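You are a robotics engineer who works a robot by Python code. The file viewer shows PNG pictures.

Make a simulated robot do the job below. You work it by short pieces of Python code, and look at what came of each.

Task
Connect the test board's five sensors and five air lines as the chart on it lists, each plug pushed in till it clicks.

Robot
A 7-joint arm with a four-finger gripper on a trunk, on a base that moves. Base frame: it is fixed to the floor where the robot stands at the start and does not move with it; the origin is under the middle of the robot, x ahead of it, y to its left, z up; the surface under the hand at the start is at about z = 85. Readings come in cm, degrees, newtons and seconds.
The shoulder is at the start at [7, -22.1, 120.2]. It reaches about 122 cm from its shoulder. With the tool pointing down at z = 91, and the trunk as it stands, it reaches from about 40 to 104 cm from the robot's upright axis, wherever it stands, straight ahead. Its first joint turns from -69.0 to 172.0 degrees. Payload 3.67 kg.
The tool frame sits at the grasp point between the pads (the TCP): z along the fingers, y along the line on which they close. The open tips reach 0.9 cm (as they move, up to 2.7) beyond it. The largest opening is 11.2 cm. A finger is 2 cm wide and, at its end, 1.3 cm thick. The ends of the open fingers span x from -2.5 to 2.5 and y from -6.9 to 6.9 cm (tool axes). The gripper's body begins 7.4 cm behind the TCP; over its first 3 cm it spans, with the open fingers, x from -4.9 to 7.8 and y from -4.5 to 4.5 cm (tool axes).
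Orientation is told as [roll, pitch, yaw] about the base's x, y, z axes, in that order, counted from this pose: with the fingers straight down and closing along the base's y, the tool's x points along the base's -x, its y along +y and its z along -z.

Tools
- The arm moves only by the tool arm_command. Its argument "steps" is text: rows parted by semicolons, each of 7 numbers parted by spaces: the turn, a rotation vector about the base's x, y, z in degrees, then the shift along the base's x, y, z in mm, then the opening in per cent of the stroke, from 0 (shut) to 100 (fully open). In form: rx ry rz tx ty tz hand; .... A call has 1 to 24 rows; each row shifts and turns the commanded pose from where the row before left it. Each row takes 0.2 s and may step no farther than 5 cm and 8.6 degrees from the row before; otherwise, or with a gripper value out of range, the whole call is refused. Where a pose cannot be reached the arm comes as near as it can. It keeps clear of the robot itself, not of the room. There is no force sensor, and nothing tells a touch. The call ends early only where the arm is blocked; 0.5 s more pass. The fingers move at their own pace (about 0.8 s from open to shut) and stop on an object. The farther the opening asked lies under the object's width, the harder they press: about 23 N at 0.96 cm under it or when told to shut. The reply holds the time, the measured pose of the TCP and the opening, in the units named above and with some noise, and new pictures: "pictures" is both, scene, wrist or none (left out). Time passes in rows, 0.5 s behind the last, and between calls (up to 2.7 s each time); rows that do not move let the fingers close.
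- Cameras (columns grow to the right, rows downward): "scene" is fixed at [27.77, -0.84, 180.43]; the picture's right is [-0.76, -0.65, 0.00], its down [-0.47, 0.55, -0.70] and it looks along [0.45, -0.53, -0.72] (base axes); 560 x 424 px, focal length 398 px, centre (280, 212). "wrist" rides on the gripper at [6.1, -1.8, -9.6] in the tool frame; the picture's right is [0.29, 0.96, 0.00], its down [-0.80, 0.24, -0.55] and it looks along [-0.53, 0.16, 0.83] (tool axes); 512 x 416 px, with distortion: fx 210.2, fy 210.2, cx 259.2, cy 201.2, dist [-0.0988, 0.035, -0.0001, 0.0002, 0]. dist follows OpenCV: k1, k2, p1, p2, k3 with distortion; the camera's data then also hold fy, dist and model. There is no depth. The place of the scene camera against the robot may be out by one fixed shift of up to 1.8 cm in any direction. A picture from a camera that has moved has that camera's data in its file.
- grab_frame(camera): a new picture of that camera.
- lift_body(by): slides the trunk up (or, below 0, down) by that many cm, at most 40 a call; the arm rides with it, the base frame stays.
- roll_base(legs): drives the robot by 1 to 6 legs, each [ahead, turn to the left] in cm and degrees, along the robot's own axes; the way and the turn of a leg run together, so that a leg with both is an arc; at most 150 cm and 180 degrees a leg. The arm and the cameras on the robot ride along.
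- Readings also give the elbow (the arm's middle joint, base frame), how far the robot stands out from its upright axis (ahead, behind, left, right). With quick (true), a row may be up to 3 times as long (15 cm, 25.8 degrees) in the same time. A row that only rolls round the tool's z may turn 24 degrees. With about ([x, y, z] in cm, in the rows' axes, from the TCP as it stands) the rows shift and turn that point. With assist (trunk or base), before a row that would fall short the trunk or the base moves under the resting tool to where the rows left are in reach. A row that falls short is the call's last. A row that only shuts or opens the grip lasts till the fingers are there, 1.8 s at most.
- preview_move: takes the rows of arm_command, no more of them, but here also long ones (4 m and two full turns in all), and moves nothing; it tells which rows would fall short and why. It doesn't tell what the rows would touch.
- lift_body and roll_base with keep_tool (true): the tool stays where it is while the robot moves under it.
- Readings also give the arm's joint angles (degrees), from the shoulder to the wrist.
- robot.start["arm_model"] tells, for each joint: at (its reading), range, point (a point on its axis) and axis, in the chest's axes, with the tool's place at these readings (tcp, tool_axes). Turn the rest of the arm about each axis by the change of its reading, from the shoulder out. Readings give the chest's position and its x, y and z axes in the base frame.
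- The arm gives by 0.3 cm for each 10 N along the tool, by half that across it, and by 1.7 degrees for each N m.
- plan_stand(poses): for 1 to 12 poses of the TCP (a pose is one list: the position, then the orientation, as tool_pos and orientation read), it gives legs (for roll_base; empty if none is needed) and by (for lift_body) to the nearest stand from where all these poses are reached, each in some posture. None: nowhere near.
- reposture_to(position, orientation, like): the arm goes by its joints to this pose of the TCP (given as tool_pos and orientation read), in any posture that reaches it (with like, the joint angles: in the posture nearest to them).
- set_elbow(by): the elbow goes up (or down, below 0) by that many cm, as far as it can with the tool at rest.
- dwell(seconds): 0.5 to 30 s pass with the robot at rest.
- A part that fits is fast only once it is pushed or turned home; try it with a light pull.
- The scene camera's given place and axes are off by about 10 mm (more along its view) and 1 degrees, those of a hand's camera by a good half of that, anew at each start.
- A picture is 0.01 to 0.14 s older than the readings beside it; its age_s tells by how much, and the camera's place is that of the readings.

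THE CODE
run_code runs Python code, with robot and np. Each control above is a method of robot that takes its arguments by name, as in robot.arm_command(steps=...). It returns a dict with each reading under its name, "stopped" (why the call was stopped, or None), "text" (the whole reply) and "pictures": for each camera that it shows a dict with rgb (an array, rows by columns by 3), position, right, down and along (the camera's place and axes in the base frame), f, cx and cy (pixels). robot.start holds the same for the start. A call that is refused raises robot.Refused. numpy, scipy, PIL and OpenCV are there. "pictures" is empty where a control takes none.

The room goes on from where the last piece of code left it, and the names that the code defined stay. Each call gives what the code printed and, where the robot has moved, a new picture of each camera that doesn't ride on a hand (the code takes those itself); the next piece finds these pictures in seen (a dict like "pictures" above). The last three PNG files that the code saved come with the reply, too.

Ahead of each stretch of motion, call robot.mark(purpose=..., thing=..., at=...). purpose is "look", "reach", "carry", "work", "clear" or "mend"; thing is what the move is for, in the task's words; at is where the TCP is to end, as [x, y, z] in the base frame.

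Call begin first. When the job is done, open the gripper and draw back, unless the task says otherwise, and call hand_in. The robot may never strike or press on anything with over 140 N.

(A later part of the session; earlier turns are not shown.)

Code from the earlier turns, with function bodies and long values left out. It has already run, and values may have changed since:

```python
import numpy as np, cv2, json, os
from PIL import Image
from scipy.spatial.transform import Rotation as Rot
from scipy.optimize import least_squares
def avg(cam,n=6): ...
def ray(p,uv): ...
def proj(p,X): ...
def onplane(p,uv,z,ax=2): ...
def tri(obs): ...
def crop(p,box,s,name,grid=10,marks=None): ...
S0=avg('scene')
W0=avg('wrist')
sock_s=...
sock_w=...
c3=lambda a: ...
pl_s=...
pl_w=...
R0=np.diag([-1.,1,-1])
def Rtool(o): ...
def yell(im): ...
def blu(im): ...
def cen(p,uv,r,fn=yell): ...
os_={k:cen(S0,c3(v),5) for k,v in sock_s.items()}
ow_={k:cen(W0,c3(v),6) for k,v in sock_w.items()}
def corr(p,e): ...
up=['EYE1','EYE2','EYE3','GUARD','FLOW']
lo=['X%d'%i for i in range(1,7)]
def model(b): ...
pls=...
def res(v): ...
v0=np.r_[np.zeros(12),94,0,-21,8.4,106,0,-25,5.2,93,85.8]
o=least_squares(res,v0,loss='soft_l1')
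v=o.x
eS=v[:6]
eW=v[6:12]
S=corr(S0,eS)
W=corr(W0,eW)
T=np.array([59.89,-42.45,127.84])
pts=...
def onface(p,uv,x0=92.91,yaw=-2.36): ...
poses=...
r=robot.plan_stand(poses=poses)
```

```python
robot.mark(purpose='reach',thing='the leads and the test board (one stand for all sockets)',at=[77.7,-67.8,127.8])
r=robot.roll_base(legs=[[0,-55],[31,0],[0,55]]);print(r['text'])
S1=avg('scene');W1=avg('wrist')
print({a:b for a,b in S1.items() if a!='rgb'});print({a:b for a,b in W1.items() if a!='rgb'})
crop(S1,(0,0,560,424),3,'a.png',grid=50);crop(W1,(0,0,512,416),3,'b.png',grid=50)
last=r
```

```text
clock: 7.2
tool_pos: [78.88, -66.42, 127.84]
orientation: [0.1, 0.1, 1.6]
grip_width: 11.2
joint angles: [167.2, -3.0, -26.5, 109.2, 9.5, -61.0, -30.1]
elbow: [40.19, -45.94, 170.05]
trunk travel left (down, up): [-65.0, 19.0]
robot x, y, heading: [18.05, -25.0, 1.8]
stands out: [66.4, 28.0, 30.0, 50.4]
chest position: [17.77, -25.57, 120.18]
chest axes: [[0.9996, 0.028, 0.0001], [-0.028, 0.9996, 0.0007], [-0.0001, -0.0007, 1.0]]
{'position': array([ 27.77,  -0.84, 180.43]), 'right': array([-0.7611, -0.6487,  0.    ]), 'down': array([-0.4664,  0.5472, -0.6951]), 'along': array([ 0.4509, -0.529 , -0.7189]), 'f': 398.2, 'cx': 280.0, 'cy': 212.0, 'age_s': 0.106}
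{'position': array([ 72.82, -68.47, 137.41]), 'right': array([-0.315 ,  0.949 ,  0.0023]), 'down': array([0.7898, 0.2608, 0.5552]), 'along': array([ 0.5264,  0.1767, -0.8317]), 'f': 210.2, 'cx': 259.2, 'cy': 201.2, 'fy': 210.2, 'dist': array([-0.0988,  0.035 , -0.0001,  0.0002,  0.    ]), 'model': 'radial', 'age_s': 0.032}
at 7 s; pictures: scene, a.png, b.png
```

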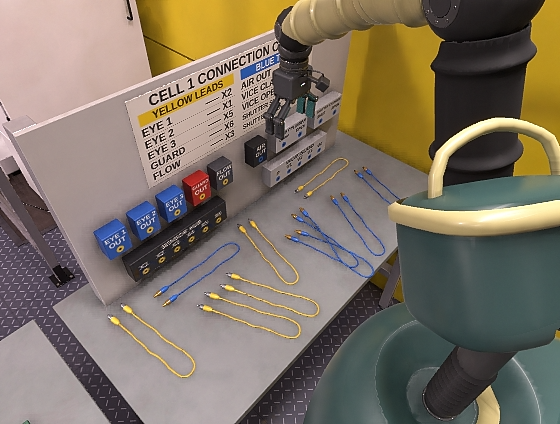

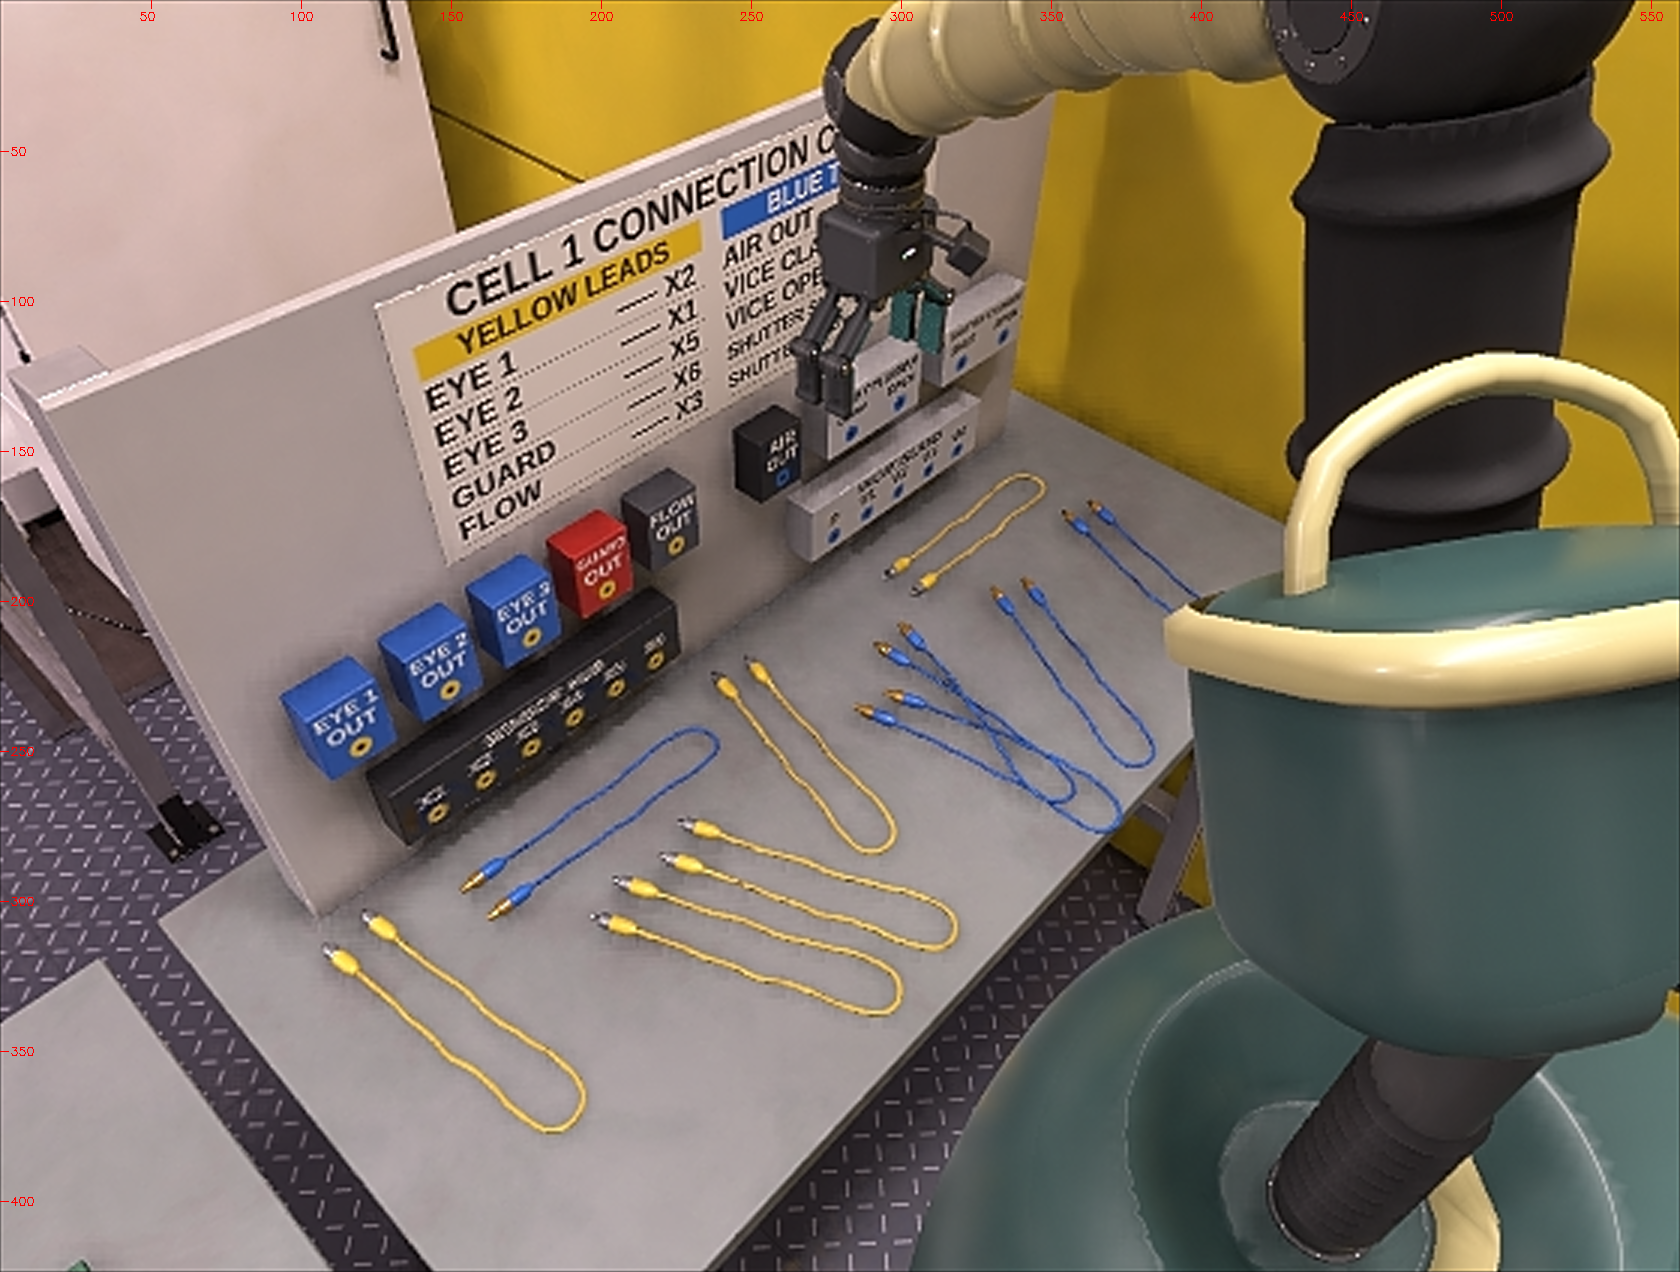

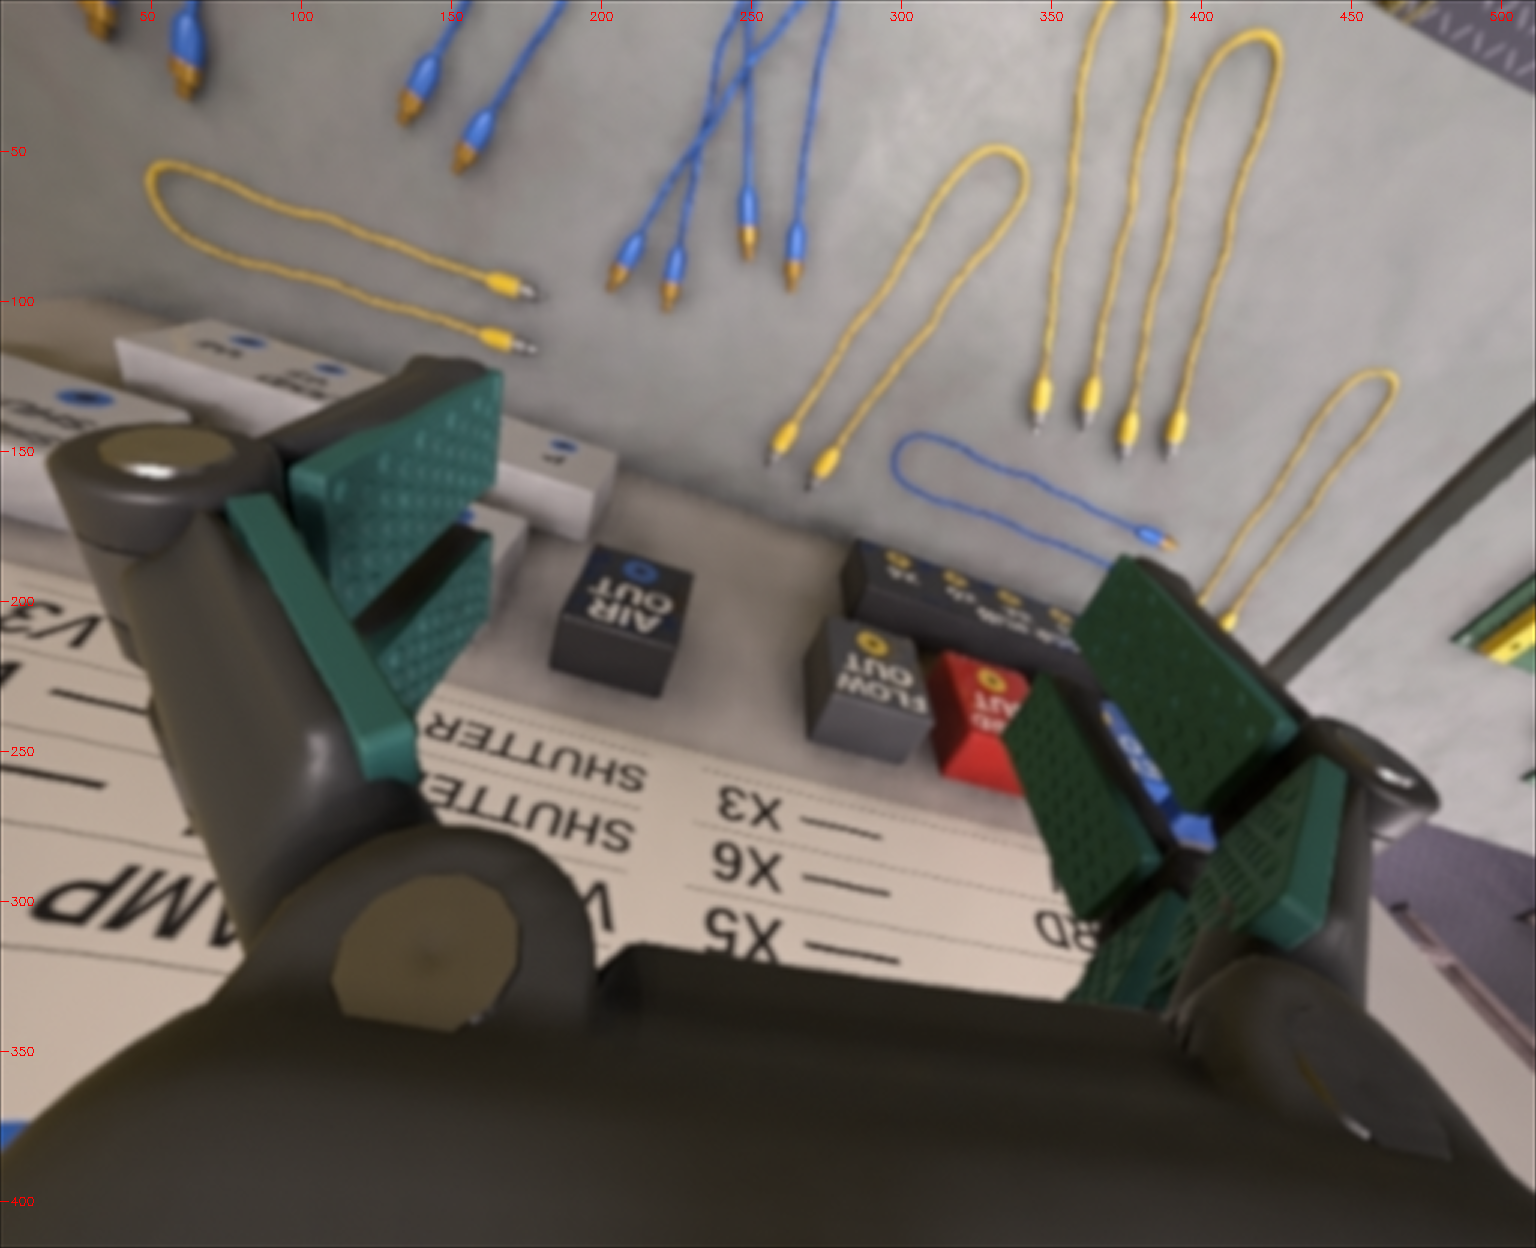

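```python
crop(S1,(240,85,380,215),10,'a.png');crop(W1,(130,30,290,170),9,'b.png');crop(S0,(130,15,320,190),7,'c.png')
```

```text
at 7 s; pictures: a.png, b.png, c.png
```

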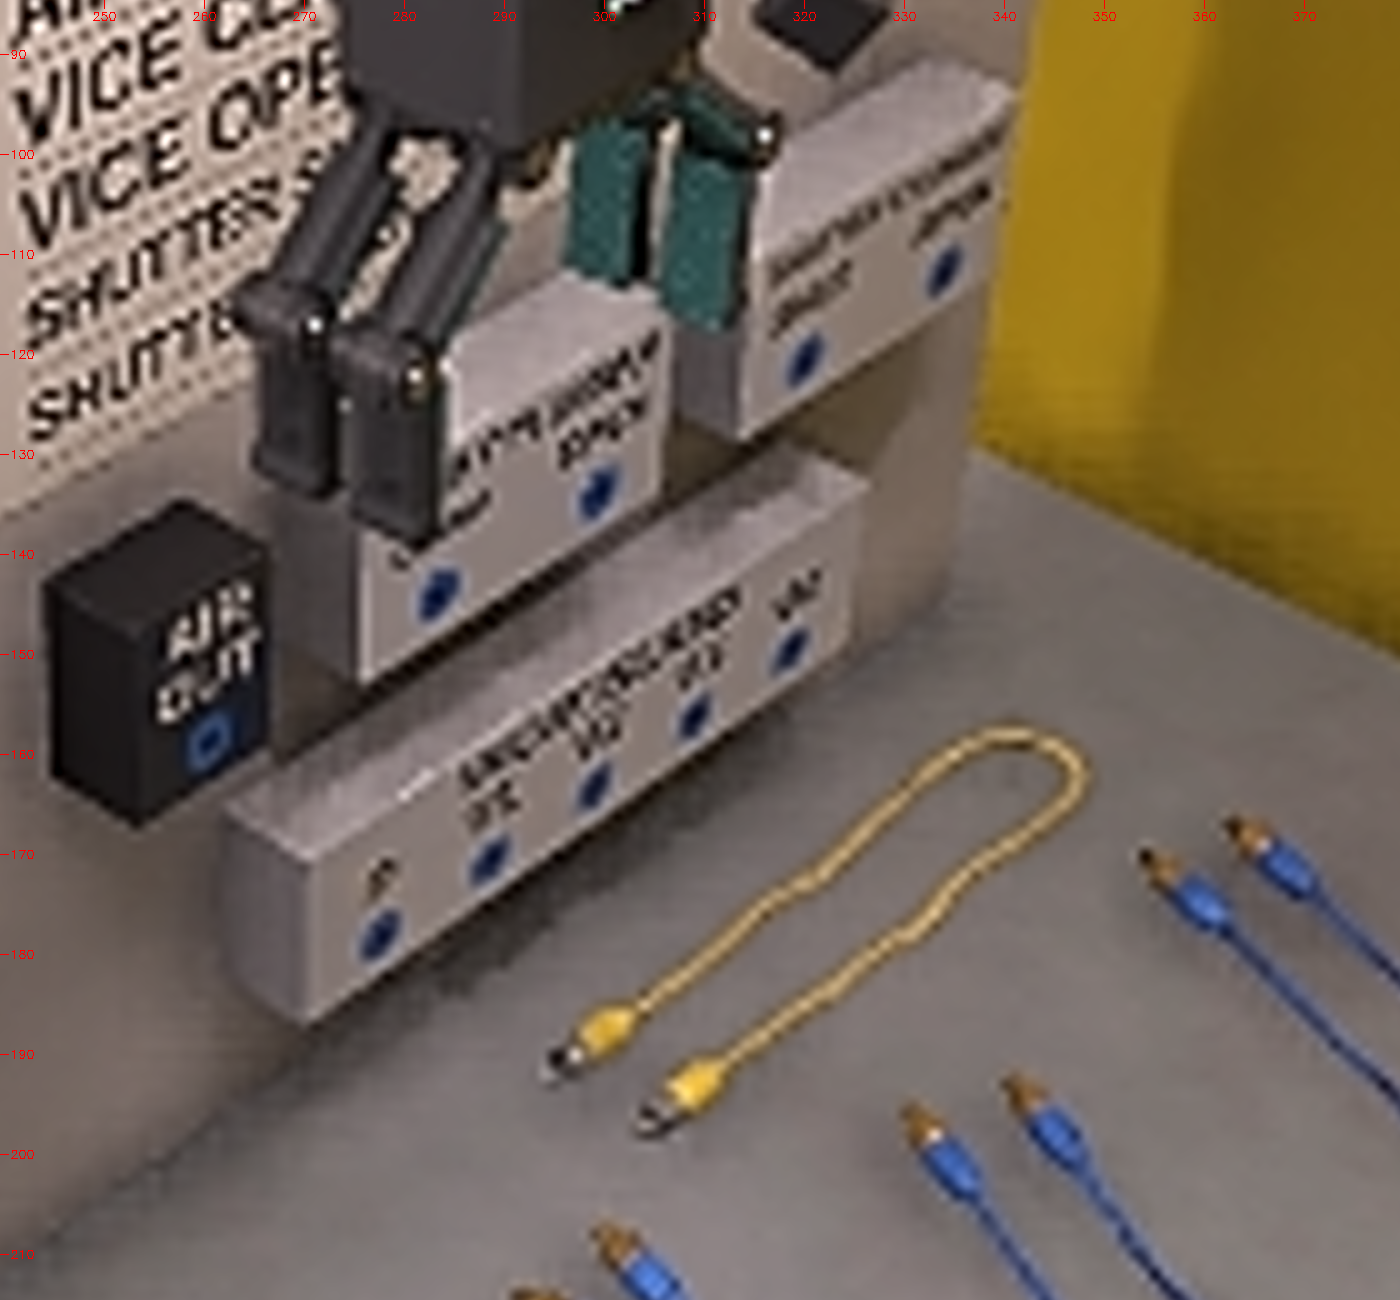

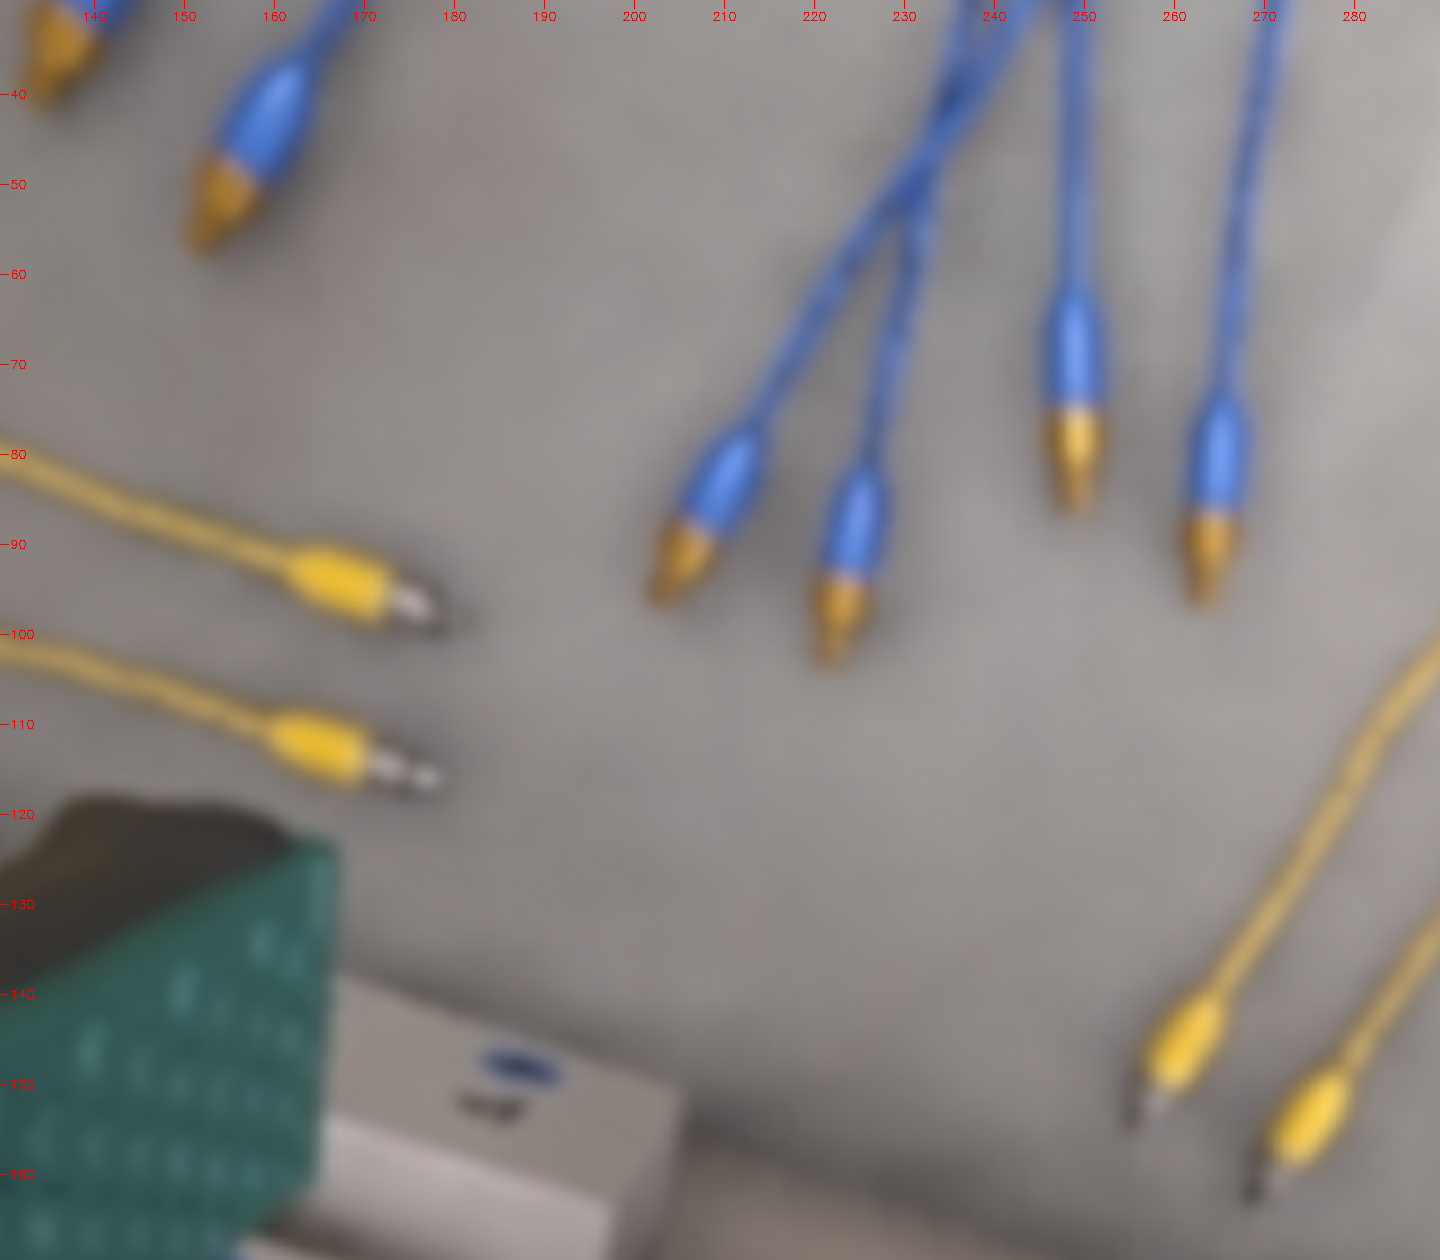

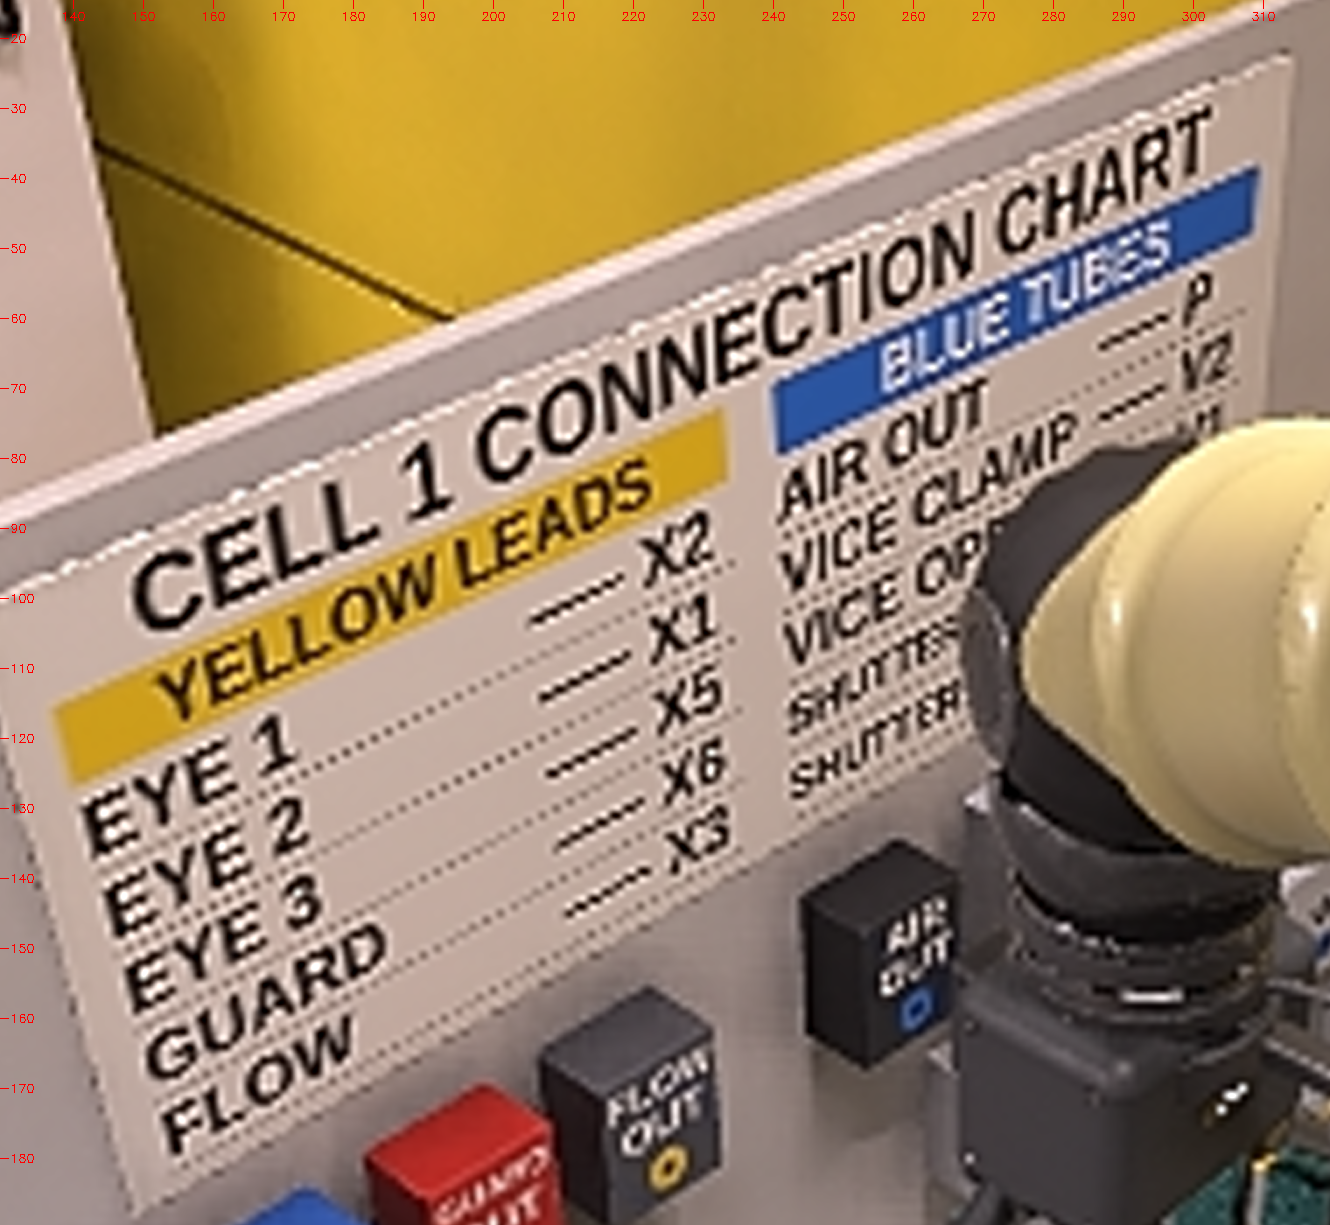

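```python
np.set_printoptions(suppress=True,linewidth=160)
bs={'AIR':(260.4,158.6),'CLAMP':(283.4,144),'VOPEN':(299.4,133.8),'SHUT':(320.2,120.8),'SOPEN':(334,111.5),'P':(277.8,178.2),'V1':(288.6,170.6),'V2':(299,163.3),'V3':(309,156.4),'V4':(318.6,149.6)}
for k,u in bs.items(): os_[k]=cen(S1,u,4,blu)
ow_['CLAMP']=cen(W0,c3((112,674)),9,blu)
ow1={'AIR':cen(W1,c3((641,570)),8,blu),'P':cen(W1,(187.4,148),6,blu),'V3':cen(W1,c3((329,369)),7,blu),'V4':cen(W1,c3((247,342)),8,blu),'SHUT':cen(W1,c3((85,398)),12,blu),'FLOW':cen(W1,c3((873,643)),7),'GUARD':cen(W1,c3((991,680)),6),'X6':cen(W1,c3((898,560)),6),'X5':cen(W1,c3((955,579)),6),'X4':cen(W1,c3((1009,598)),6)}
UP=up+['AIR','CLAMP','VOPEN','SHUT','SOPEN'];LO=lo+['P','V1','V2','V3','V4'];SK=UP+LO
views=[('s',S1,os_),('w',W0,ow_),('w',W1,ow1)]
# plug body centres: scene, W0, W1
PB={'YA1':[(344,961),(953,700),(1229,620)],'YA2':[(381,924),(917,695),None],'YB1':[(621,924),(843,534),(1177,425)],'YB2':[(641,886),(797,538),(1129,427)],'YC1':[(686,863),(752,510),(1091,394)],'YC2':[(706,828),(707,513),(1043,394)],
'YD1':[(727,686),(532,576),(826,462)],'YD2':[(760,673),None,(785,438)],'BA2':[(491,869),(836,657),None],'BA1':[(520,895),(851,626),(1149,536)],'BD1':[(1005,603),(167,326),(478,130)],'BD2':[(1036,594),(105,282),(424,75)],
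'YE1':[(927,580),None,(503,284)],'YE2':[(901,564),None,(496,339)],'BC1':[(882,717),None,(796,243)],'BC2':[(912,701),None,(748,208)],'BB1':[(899,657),None,(675,264)],'BB2':[(916,640),None,(631,248)],'BE1':[(1078,525),None,(187,40)]}
pobs={}
for k,l in PB.items():
    fn=yell if k[0]=='Y' else blu
    pobs[k]={i:cen(views[i][1],c3(u),[5,6.5,7.5][i],fn) for i,u in enumerate(l) if u is not None}
del pobs['YA1'][2]
def sockets(b):
    x0,yaw,z1,z2=b[:4];t=np.tan(np.radians(yaw));n=len(SK)
    return {k:np.array([x0-t*(b[4+i]+40)+b[4+n+i],b[4+i],(z1 if k in UP else z2)+b[4+2*n+i]]) for i,k in enumerate(SK)}
def BA(v0=None,sv=(0.04,0.08)):
    n=len(SK);nb=4+3*n;nv=len(views);PK=list(pobs)
    if v0 is None:
        v0=np.r_[eS,eW,92.9,-2.3,107.1,94.1,[onface(S,os_[k])[1] for k in SK],np.zeros(2*n),86.8,np.concatenate([onplane(S,pobs[k][0],86.8)[:2] for k in PK])]
    base=12+nb+1+2*len(PK)
    v0=np.r_[v0,np.zeros(base+6*nv-len(v0))]
    def cams(v): return [corr(p,v[:6]) if t=='s' else corr(p,v[6:12]+v[base+6*i:base+6*i+6]) for i,(t,p,o) in enumerate(views)]
    def res(v):
        C=cams(v);D=sockets(v[12:12+nb]);r=[]
        for c,(t,p,o) in zip(C,views):
            if o: r.append(((proj(c,[D[k] for k in o])-np.array(list(o.values())))/0.2).ravel())
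        zt=v[12+nb]
        for j,k in enumerate(PK):
            X=np.r_[v[13+nb+2*j:15+nb+2*j],zt]
            for i,u in pobs[k].items(): r.append((proj(C[i],X)-u)/0.5)
        r+=[v[:3]/1.2,v[3:6]/0.8,v[6:9]/0.4,v[9:12]/0.5,v[16+n:12+nb]/0.02,(v[base:].reshape(-1,6)/np.repeat(sv,3)).ravel()]
        return np.concatenate(r)
    o=least_squares(res,v0,loss='soft_l1',x_scale='jac');v=o.x
    sd=np.sqrt(np.diag(np.linalg.inv(o.jac.T@o.jac)))
    print('rms',np.sqrt(np.mean(o.fun**2)).round(2),'eS',v[:6].round(2),'eW',v[6:12].round(2),'+-',sd[6:12].round(2));print('board',v[12:16].round(2),'+-',sd[12:16].round(2),'plug z',v[12+nb].round(2),sd[12+nb].round(2))
    return v,sockets(v[12:12+nb]),{k:np.r_[v[13+nb+2*j:15+nb+2*j],v[12+nb]] for j,k in enumerate(PK)},cams(v)
vB,SO,PL,C=BA();eS=vB[:6];eW=vB[6:12];S=corr(S1,eS)
for k in SO: print(k,SO[k].round(2))
for k in PL: print(k,PL[k].round(2))
zp=PL['YA1'][2];c=C[2]
print('blue',[onplane(c,u,zp).round(2) for u in [(249,60.5),(249,75),(249,81.5),(249,87),(245.5,72),(252.5,72)]])
print('yellow',[onplane(c,u,zp).round(2) for u in [(161,92.3),(172.8,95.8),(178,97.3),(182.5,98.5)]])
for k in ['BB','BC']: pass
```

```text
rms 0.36 eS [-0.82 -0.27 -2.77  0.19  1.32 -0.85] eW [-0.09 -0.09  0.07  0.06 -0.19 -0.2 ] +- [0.4  0.4  0.4  0.15 0.15 0.19]
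board [ 93.78  -2.18 106.56  93.54] +- [0.42 0.23 0.42 0.44] plug z 85.85 0.45
EYE1 [ 94.47 -21.8  106.56]
EYE2 [ 94.14 -30.29 106.55]
EYE3 [ 93.82 -38.81 106.56]
GUARD [ 93.5  -47.31 106.55]
FLOW [ 93.17 -55.81 106.56]
AIR [ 92.61 -70.4  106.56]
CLAMP [ 92.22 -80.83 106.56]
VOPEN [ 91.92 -88.73 106.55]
SHUT [ 91.5  -99.8  106.56]
SOPEN [  91.2  -107.78  106.56]
X1 [ 94.31 -25.82  93.54]
X2 [ 94.12 -31.    93.54]
X3 [ 93.92 -36.22  93.54]
X4 [ 93.73 -41.4   93.54]
X5 [ 93.52 -46.62  93.54]
X6 [ 93.33 -51.81  93.55]
P [ 92.31 -78.61  93.54]
V1 [ 92.09 -84.16  93.54]
V2 [ 91.88 -89.76  93.54]
V3 [ 91.68 -95.37  93.54]
V4 [  91.46 -100.94   93.54]
YA1 [ 92.83 -13.    85.85]
YA2 [ 93.2  -17.17  85.85]
YB1 [ 77.17 -31.46  85.85]
YB2 [ 78.71 -35.4   85.85]
YC1 [ 77.36 -40.1   85.85]
YC2 [ 78.83 -44.01  85.85]
YD1 [ 90.08 -58.58  85.85]
YD2 [ 89.04 -62.65  85.85]
BA2 [ 91.09 -27.81  85.85]
BA1 [ 86.85 -27.57  85.85]
BD1 [ 74.83 -89.4   85.85]
BD2 [ 72.99 -93.14  85.85]
YE1 [ 84.3  -86.9   85.85]
YE2 [ 88.49 -87.    85.85]
BC1 [ 74.83 -66.66  85.85]
BC2 [ 73.8  -70.65  85.85]
BB1 [ 79.07 -74.6   85.85]
BB2 [ 79.15 -77.89  85.85]
BE1 [  76.06 -107.43   85.85]
blue [array([ 72.48, -71.05,  85.85]), array([ 75.09, -70.24,  85.85]), array([ 76.31, -69.87,  85.85]), array([ 77.37, -69.54,  85.85]), array([ 74.77, -71.13,  85.85]), array([ 74.31, -69.7 ,  85.85])]
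yellow [array([ 84.34, -88.24,  85.85]), array([ 84.3 , -85.54,  85.85]), array([ 84.27, -84.34,  85.85]), array([ 84.22, -83.31,  85.85])]
at 7 s; pictures: none, as the robot has not moved
```

```python
def overlay(c,T,R,box,s,name):
    o=crop(c,box,s,None)
    def L(pts,col):
        q=proj(c,[T+R@np.array(a) for a in pts]);q=((q-np.array(box[:2])+0.5)*s-0.5).round().astype(np.int32);cv2.polylines(o,[q],True,col,1)
    L([(2.5,5.6,.9),(-2.5,5.6,.9),(-2.5,6.9,.9),(2.5,6.9,.9)],(255,0,255));L([(2.5,-5.6,.9),(-2.5,-5.6,.9),(-2.5,-6.9,.9),(2.5,-6.9,.9)],(255,0,255))
    for z in(-7.4,-13.5): L([(3,4.5,z),(-3,4.5,z),(-3,-4.5,z),(3,-4.5,z)],(0,255,0))
    L([(4.9,4.5,-7.4),(-4.9,4.5,-7.4),(-4.9,-4.5,-7.4),(4.9,-4.5,-7.4)],(255,255,0))
    t=np.linspace(0,6.283,40)
    for z,r_ in((-16.65,4),(-22.15,5)): L([(r_*np.cos(a),r_*np.sin(a),z) for a in t],(0,255,255))
    Image.fromarray(o).save(name)
overlay(corr(S0,eS),np.array([59.89,-42.45,127.84]),R0,(240,70,360,250),7,'a.png')
overlay(corr(S1,eS),np.array(last['tool_pos']),Rtool(last['orientation']),(240,0,360,150),8,'b.png')
```

```text
at 7 s; pictures: a.png, b.png
```

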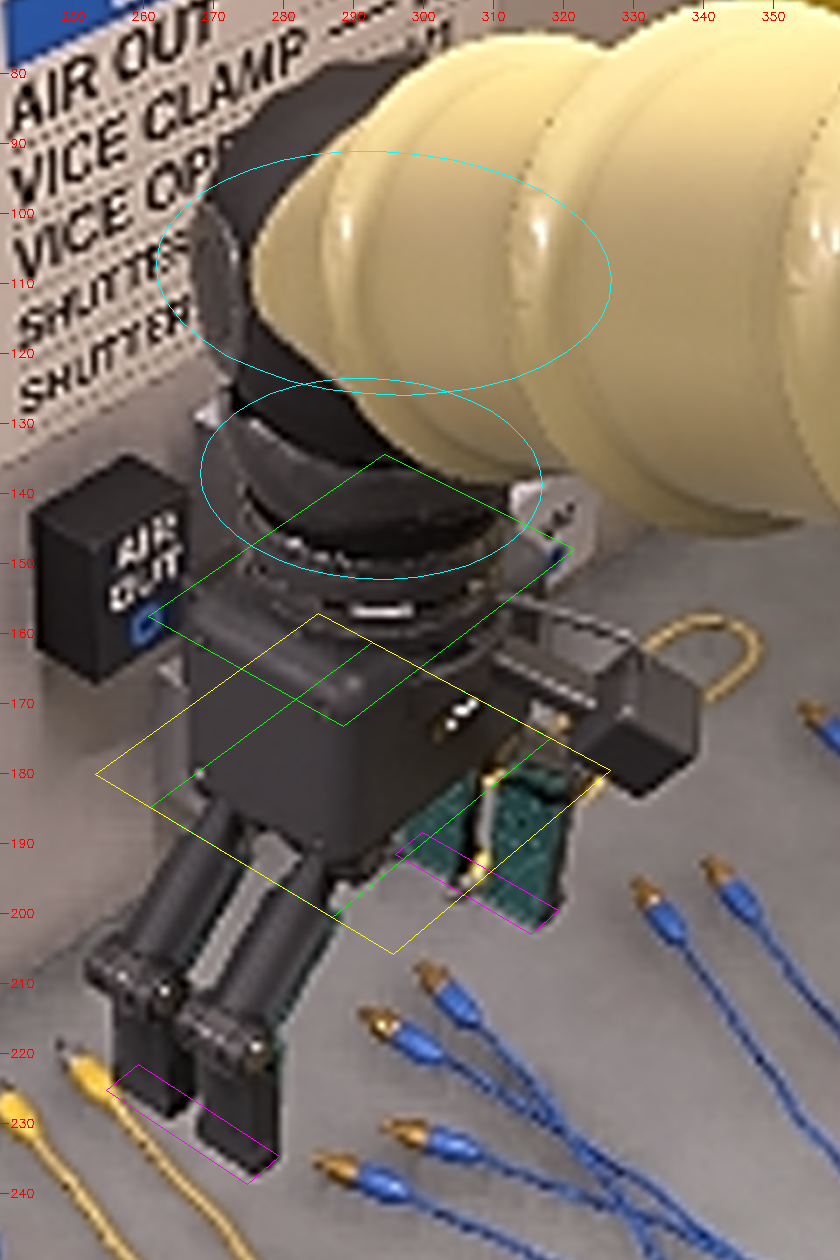

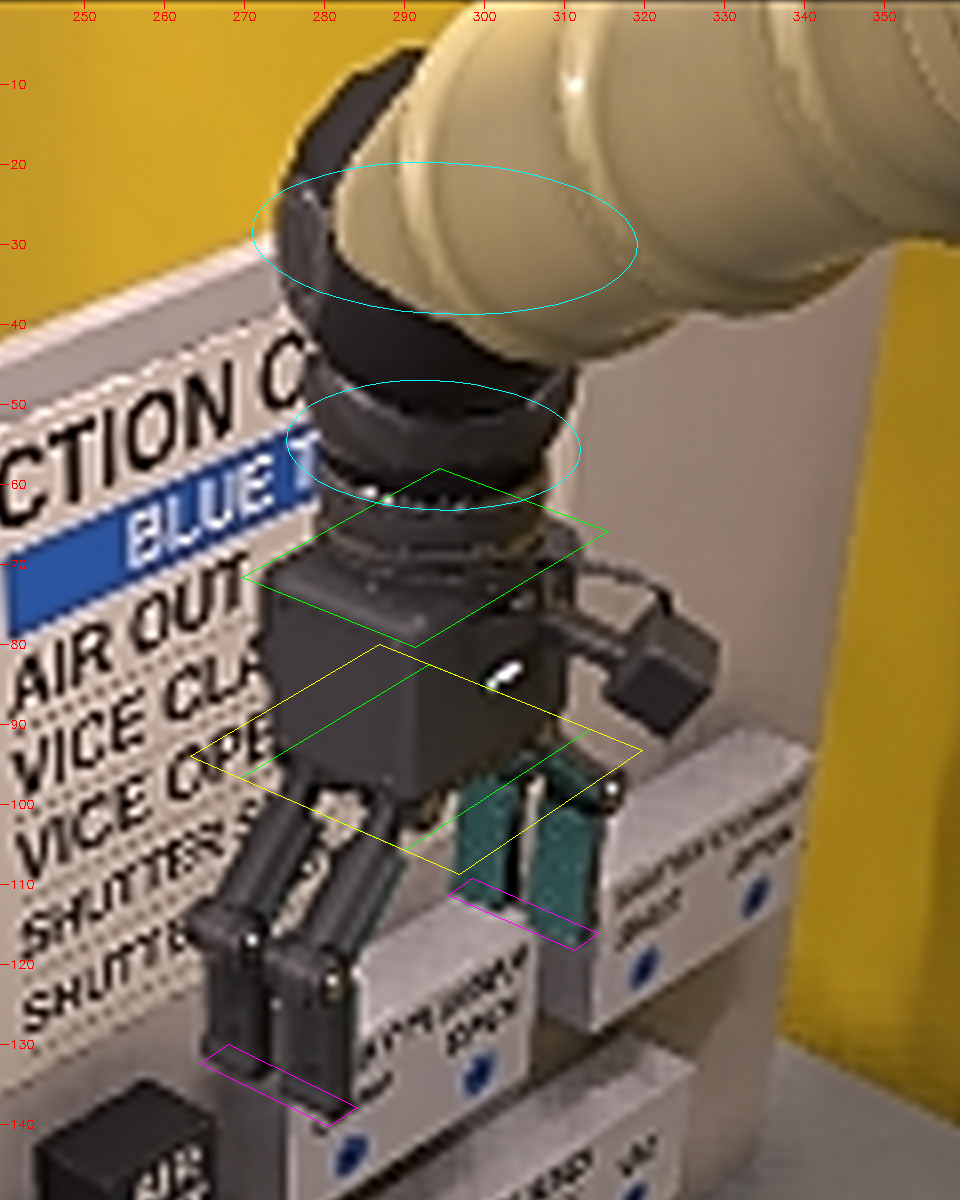

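```python
from scipy.interpolate import PchipInterpolator
CMD={'p':np.array(last['tool_pos'],float),'o':np.array(last['orientation'],float),'h':100.0}
def pct(w): return float(np.clip(w/11.2*100,0,100))
def plan(wps,hand=None,v=18.,wv=36.,hspan=(0,1),nmin=2,start=None):
    st=start or CMD
    P=np.array([np.r_[st['p'],st['o']]]+[np.r_[w[0],w[1]] for w in wps],float)
    seg=np.maximum(np.linalg.norm(np.diff(P[:,:3],axis=0),axis=1)/v,np.linalg.norm(np.diff(P[:,3:],axis=0),axis=1)/wv)+1e-4
    t=np.r_[0,np.cumsum(seg)];f=PchipInterpolator(t,P,axis=0) if len(P)>2 else (lambda s:P[0]+np.outer(np.atleast_1d(s)/t[-1],P[1]-P[0]))
    d=f(np.linspace(0,t[-1],400));ds=np.maximum(np.linalg.norm(np.diff(d[:,:3],axis=0),axis=1)/v,np.linalg.norm(np.diff(d[:,3:],axis=0),axis=1)/wv)+1e-9
    T=np.r_[0,np.cumsum(ds)];n=max(nmin,int(np.ceil(T[-1]/0.2))+2) if nmin>1 else 1
    wt=np.minimum(1,np.minimum(np.arange(n)+0.7,n-np.arange(n)-0.4)/2.0);s=np.cumsum(wt)/wt.sum()*T[-1]
    Q=np.array([np.interp(s,T,d[:,j]) for j in range(6)]).T
    h1=st['h'] if hand is None else hand;rows=[];prev=P[0]
    for i,q in enumerate(Q):
        rv=(Rot.from_euler('xyz',q[3:],degrees=True)*Rot.from_euler('xyz',prev[3:],degrees=True).inv()).as_rotvec(degrees=True)
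        a=np.clip(((i+1)/n-hspan[0])/(hspan[1]-hspan[0]+1e-9),0,1)
        rows.append((np.r_[rv,(q[:3]-prev[:3])*10,st['h']+(h1-st['h'])*a],q));prev=q
    return rows
def txt(rows): return '; '.join(' '.join('%.3f'%x for x in r[0]) for r in rows)
def send(rows):
    global last
    for i in range(0,len(rows),24):
        ch=rows[i:i+24];last=robot.arm_command(steps=txt(ch),pictures='none')
        CMD['p']=ch[-1][1][:3].copy();CMD['o']=ch[-1][1][3:].copy();CMD['h']=float(ch[-1][0][6])
        if last['stopped']: print('STOPPED',last['text']);raise RuntimeError('stopped')
    print('t',last['clock'],'pos',last['tool_pos'],'err',(np.array(last['tool_pos'])-CMD['p']).round(2),'ori',last['orientation'],'w',last['grip_width'],'q',last['joint angles'])
    return last
def go(wps,**k): return send(plan(wps,**k))
def prev(wps,**k):
    rows=plan(wps,**k);print(len(rows),'rows');print(robot.preview_move(steps=txt(rows[:24]))['text'])
wp=[([83,-45,116],[0,-3,62]),([86.3,-30.5,100],[0,-4,90])]
prev(wp,v=20)
robot.mark(purpose='reach',thing='first plug of the blue tube in front of the sensor hub',at=[86.8,-29,88])
go(wp,hand=pct(3.2),v=20,hspan=(0,0.6))
W2=avg('wrist');S2=avg('scene')
print(last['text'])
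crop(W2,(0,0,512,416),3,'b.png',grid=50);crop(S2,(130,15,350,190),6,'c.png')
```

```text
16 rows
every row is in reach
t 10.8 pos [86.04, -30.58, 100.31] err [-0.26 -0.08  0.31] ori [-0.2, -4.0, 90.1] w 3.15 q [144.1, -1.7, 14.6, 111.4, -6.2, -32.4, -70.5]
clock: 10.8
tool_pos: [86.04, -30.58, 100.31]
orientation: [-0.2, -4.0, 90.1]
grip_width: 3.15
joint angles: [144.1, -1.7, 14.6, 111.4, -6.2, -32.4, -70.5]
elbow: [59.01, -44.2, 160.07]
joints allow a turn about the tool's z of: [60.0, -150.0]
trunk travel left (down, up): [-65.0, 19.0]
robot x, y, heading: [18.05, -25.0, 1.7]
stands out: [74.6, 28.0, 30.0, 30.0]
chest position: [17.97, -25.47, 120.2]
chest axes: [[0.9996, 0.027, -0.0001], [-0.027, 0.9996, 0.0001], [0.0001, -0.0001, 1.0]]
at 11 s; pictures: scene, b.png, c.png
```

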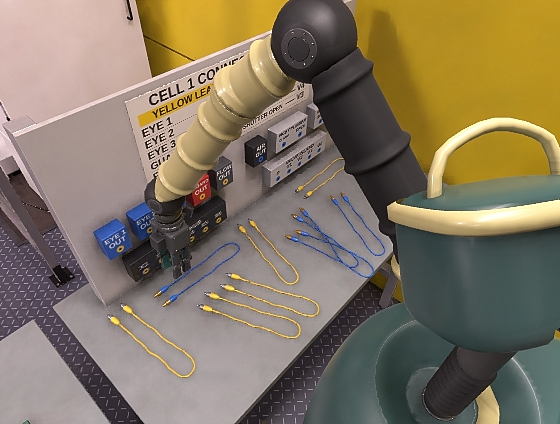

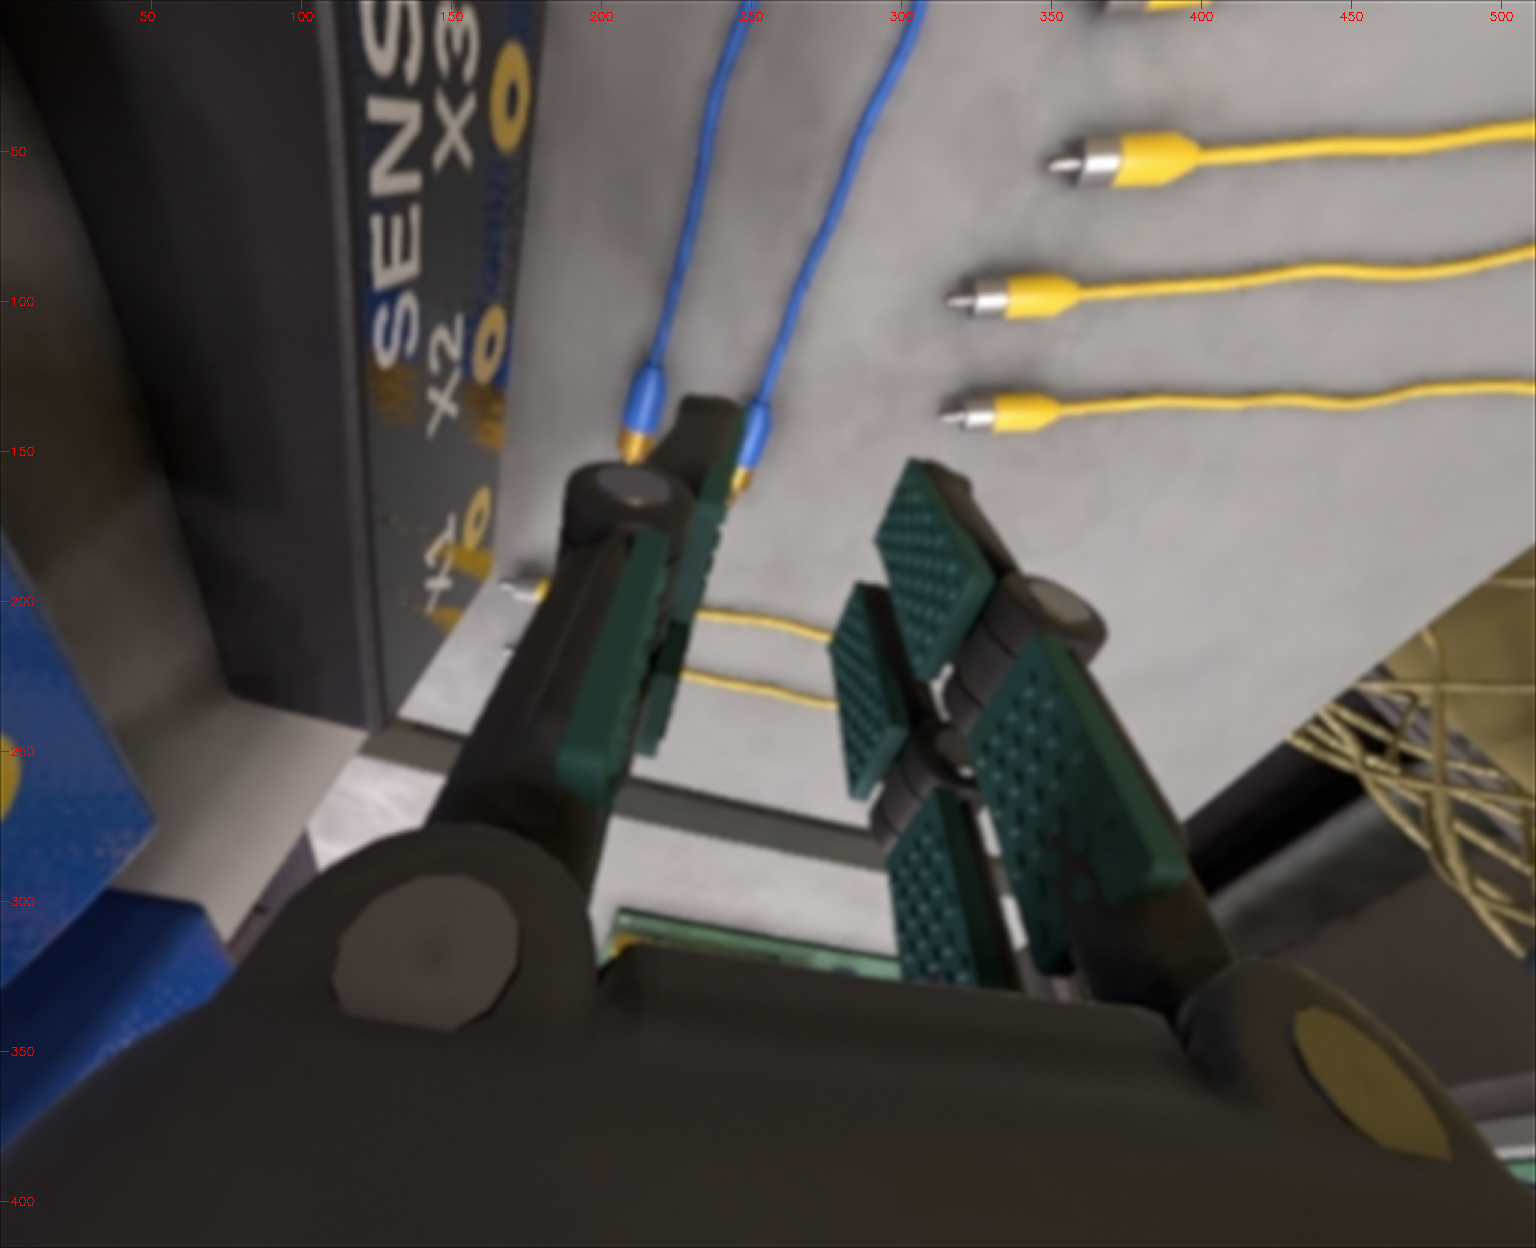

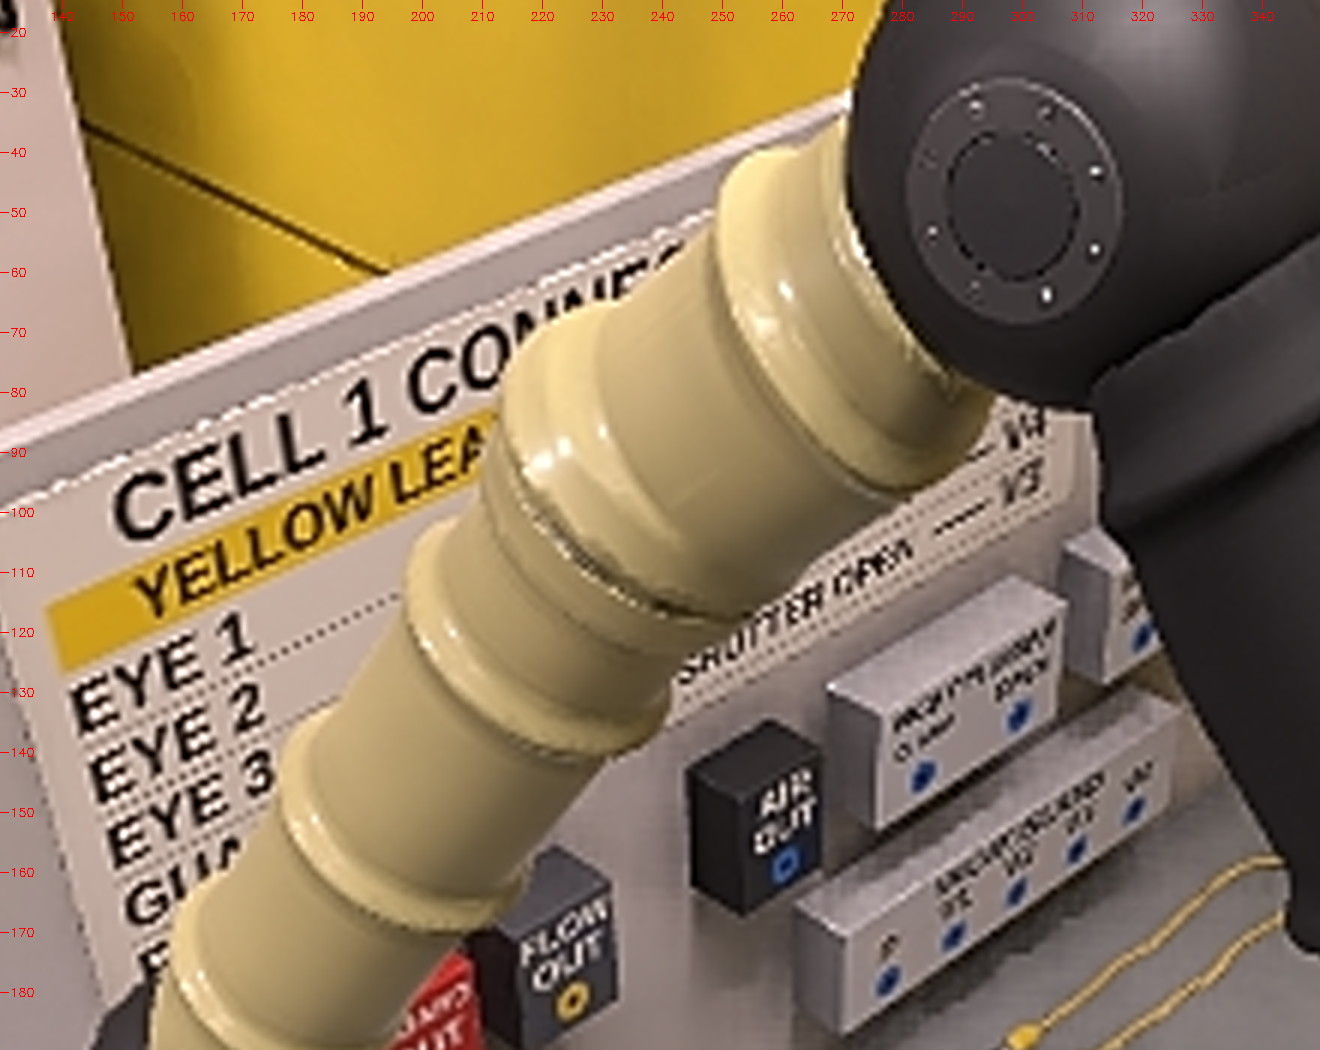

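```python
def avg(cam,n=6):
    L=[robot.grab_frame(camera=cam)['pictures'][cam] for i in range(n)]
    p=dict(L[-1]);p['rgb']=np.clip(np.mean([q['rgb'].astype(np.float32) for q in L],0)+0.5,0,255).astype(np.uint8)
    for k in('position','right','down','along'): p[k]=np.mean([q[k] for q in L],0)
    p['scatter']=np.std([q['position'] for q in L],0)
    return p
g=robot.grab_frame(camera='wrist');print(g.keys())
for i in range(5):
    p=robot.grab_frame(camera='wrist')['pictures']['wrist'];print(p['position'],p['along'],p['age_s'])
def Aof(p):
    A=np.c_[p['right'],p['down'],p['along']];U,_,Vt=np.linalg.svd(A);return U@Vt
for p,T,o in((W0,[59.89,-42.45,127.84],[0,0,0]),(W1,[78.88,-66.42,127.84],[.1,.1,1.6]),(W2,last['tool_pos'],last['orientation']),(W2,CMD['p'],CMD['o'])):
    R=Rtool(o);print((R.T@(p['position']-np.array(T))).round(2),(R.T@Aof(p)).round(4).T.ravel())
W2=avg('wrist',10)
crop(W2,(305,30,415,155),12,'a.png');crop(W2,(140,0,320,260),5,'b.png')
```

```text
dict_keys(['stopped', 'text', 'taken', 'pictures'])
[ 87.84 -37.35 109.39] [-0.158   0.5862 -0.7946] 0.038
[ 87.84 -37.35 109.39] [-0.158   0.5862 -0.7946] 0.038
[ 87.84 -37.35 109.39] [-0.158   0.5862 -0.7946] 0.038
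[ 87.84 -37.35 109.39] [-0.158   0.5862 -0.7946] 0.038
[ 87.84 -37.35 109.39] [-0.158   0.5862 -0.7946] 0.038
[ 6.1  -1.8  -9.48] [ 0.2874  0.9578  0.0001 -0.7971  0.2393 -0.5544 -0.531   0.1593  0.8323]
[ 6.13 -1.86 -9.56] [ 0.2884  0.9575 -0.0001 -0.7958  0.2396 -0.5562 -0.5325  0.1605  0.8311]
[ 6.12 -1.82 -9.52] [ 0.2884  0.9575 -0.0004 -0.7977  0.24   -0.5532 -0.5296  0.1599  0.833 ]
[ 6.18 -1.54 -9.84] [ 0.2901  0.957   0.0028 -0.7973  0.2433 -0.5524 -0.5293  0.158   0.8336]
at 11 s; pictures: a.png, b.png
```

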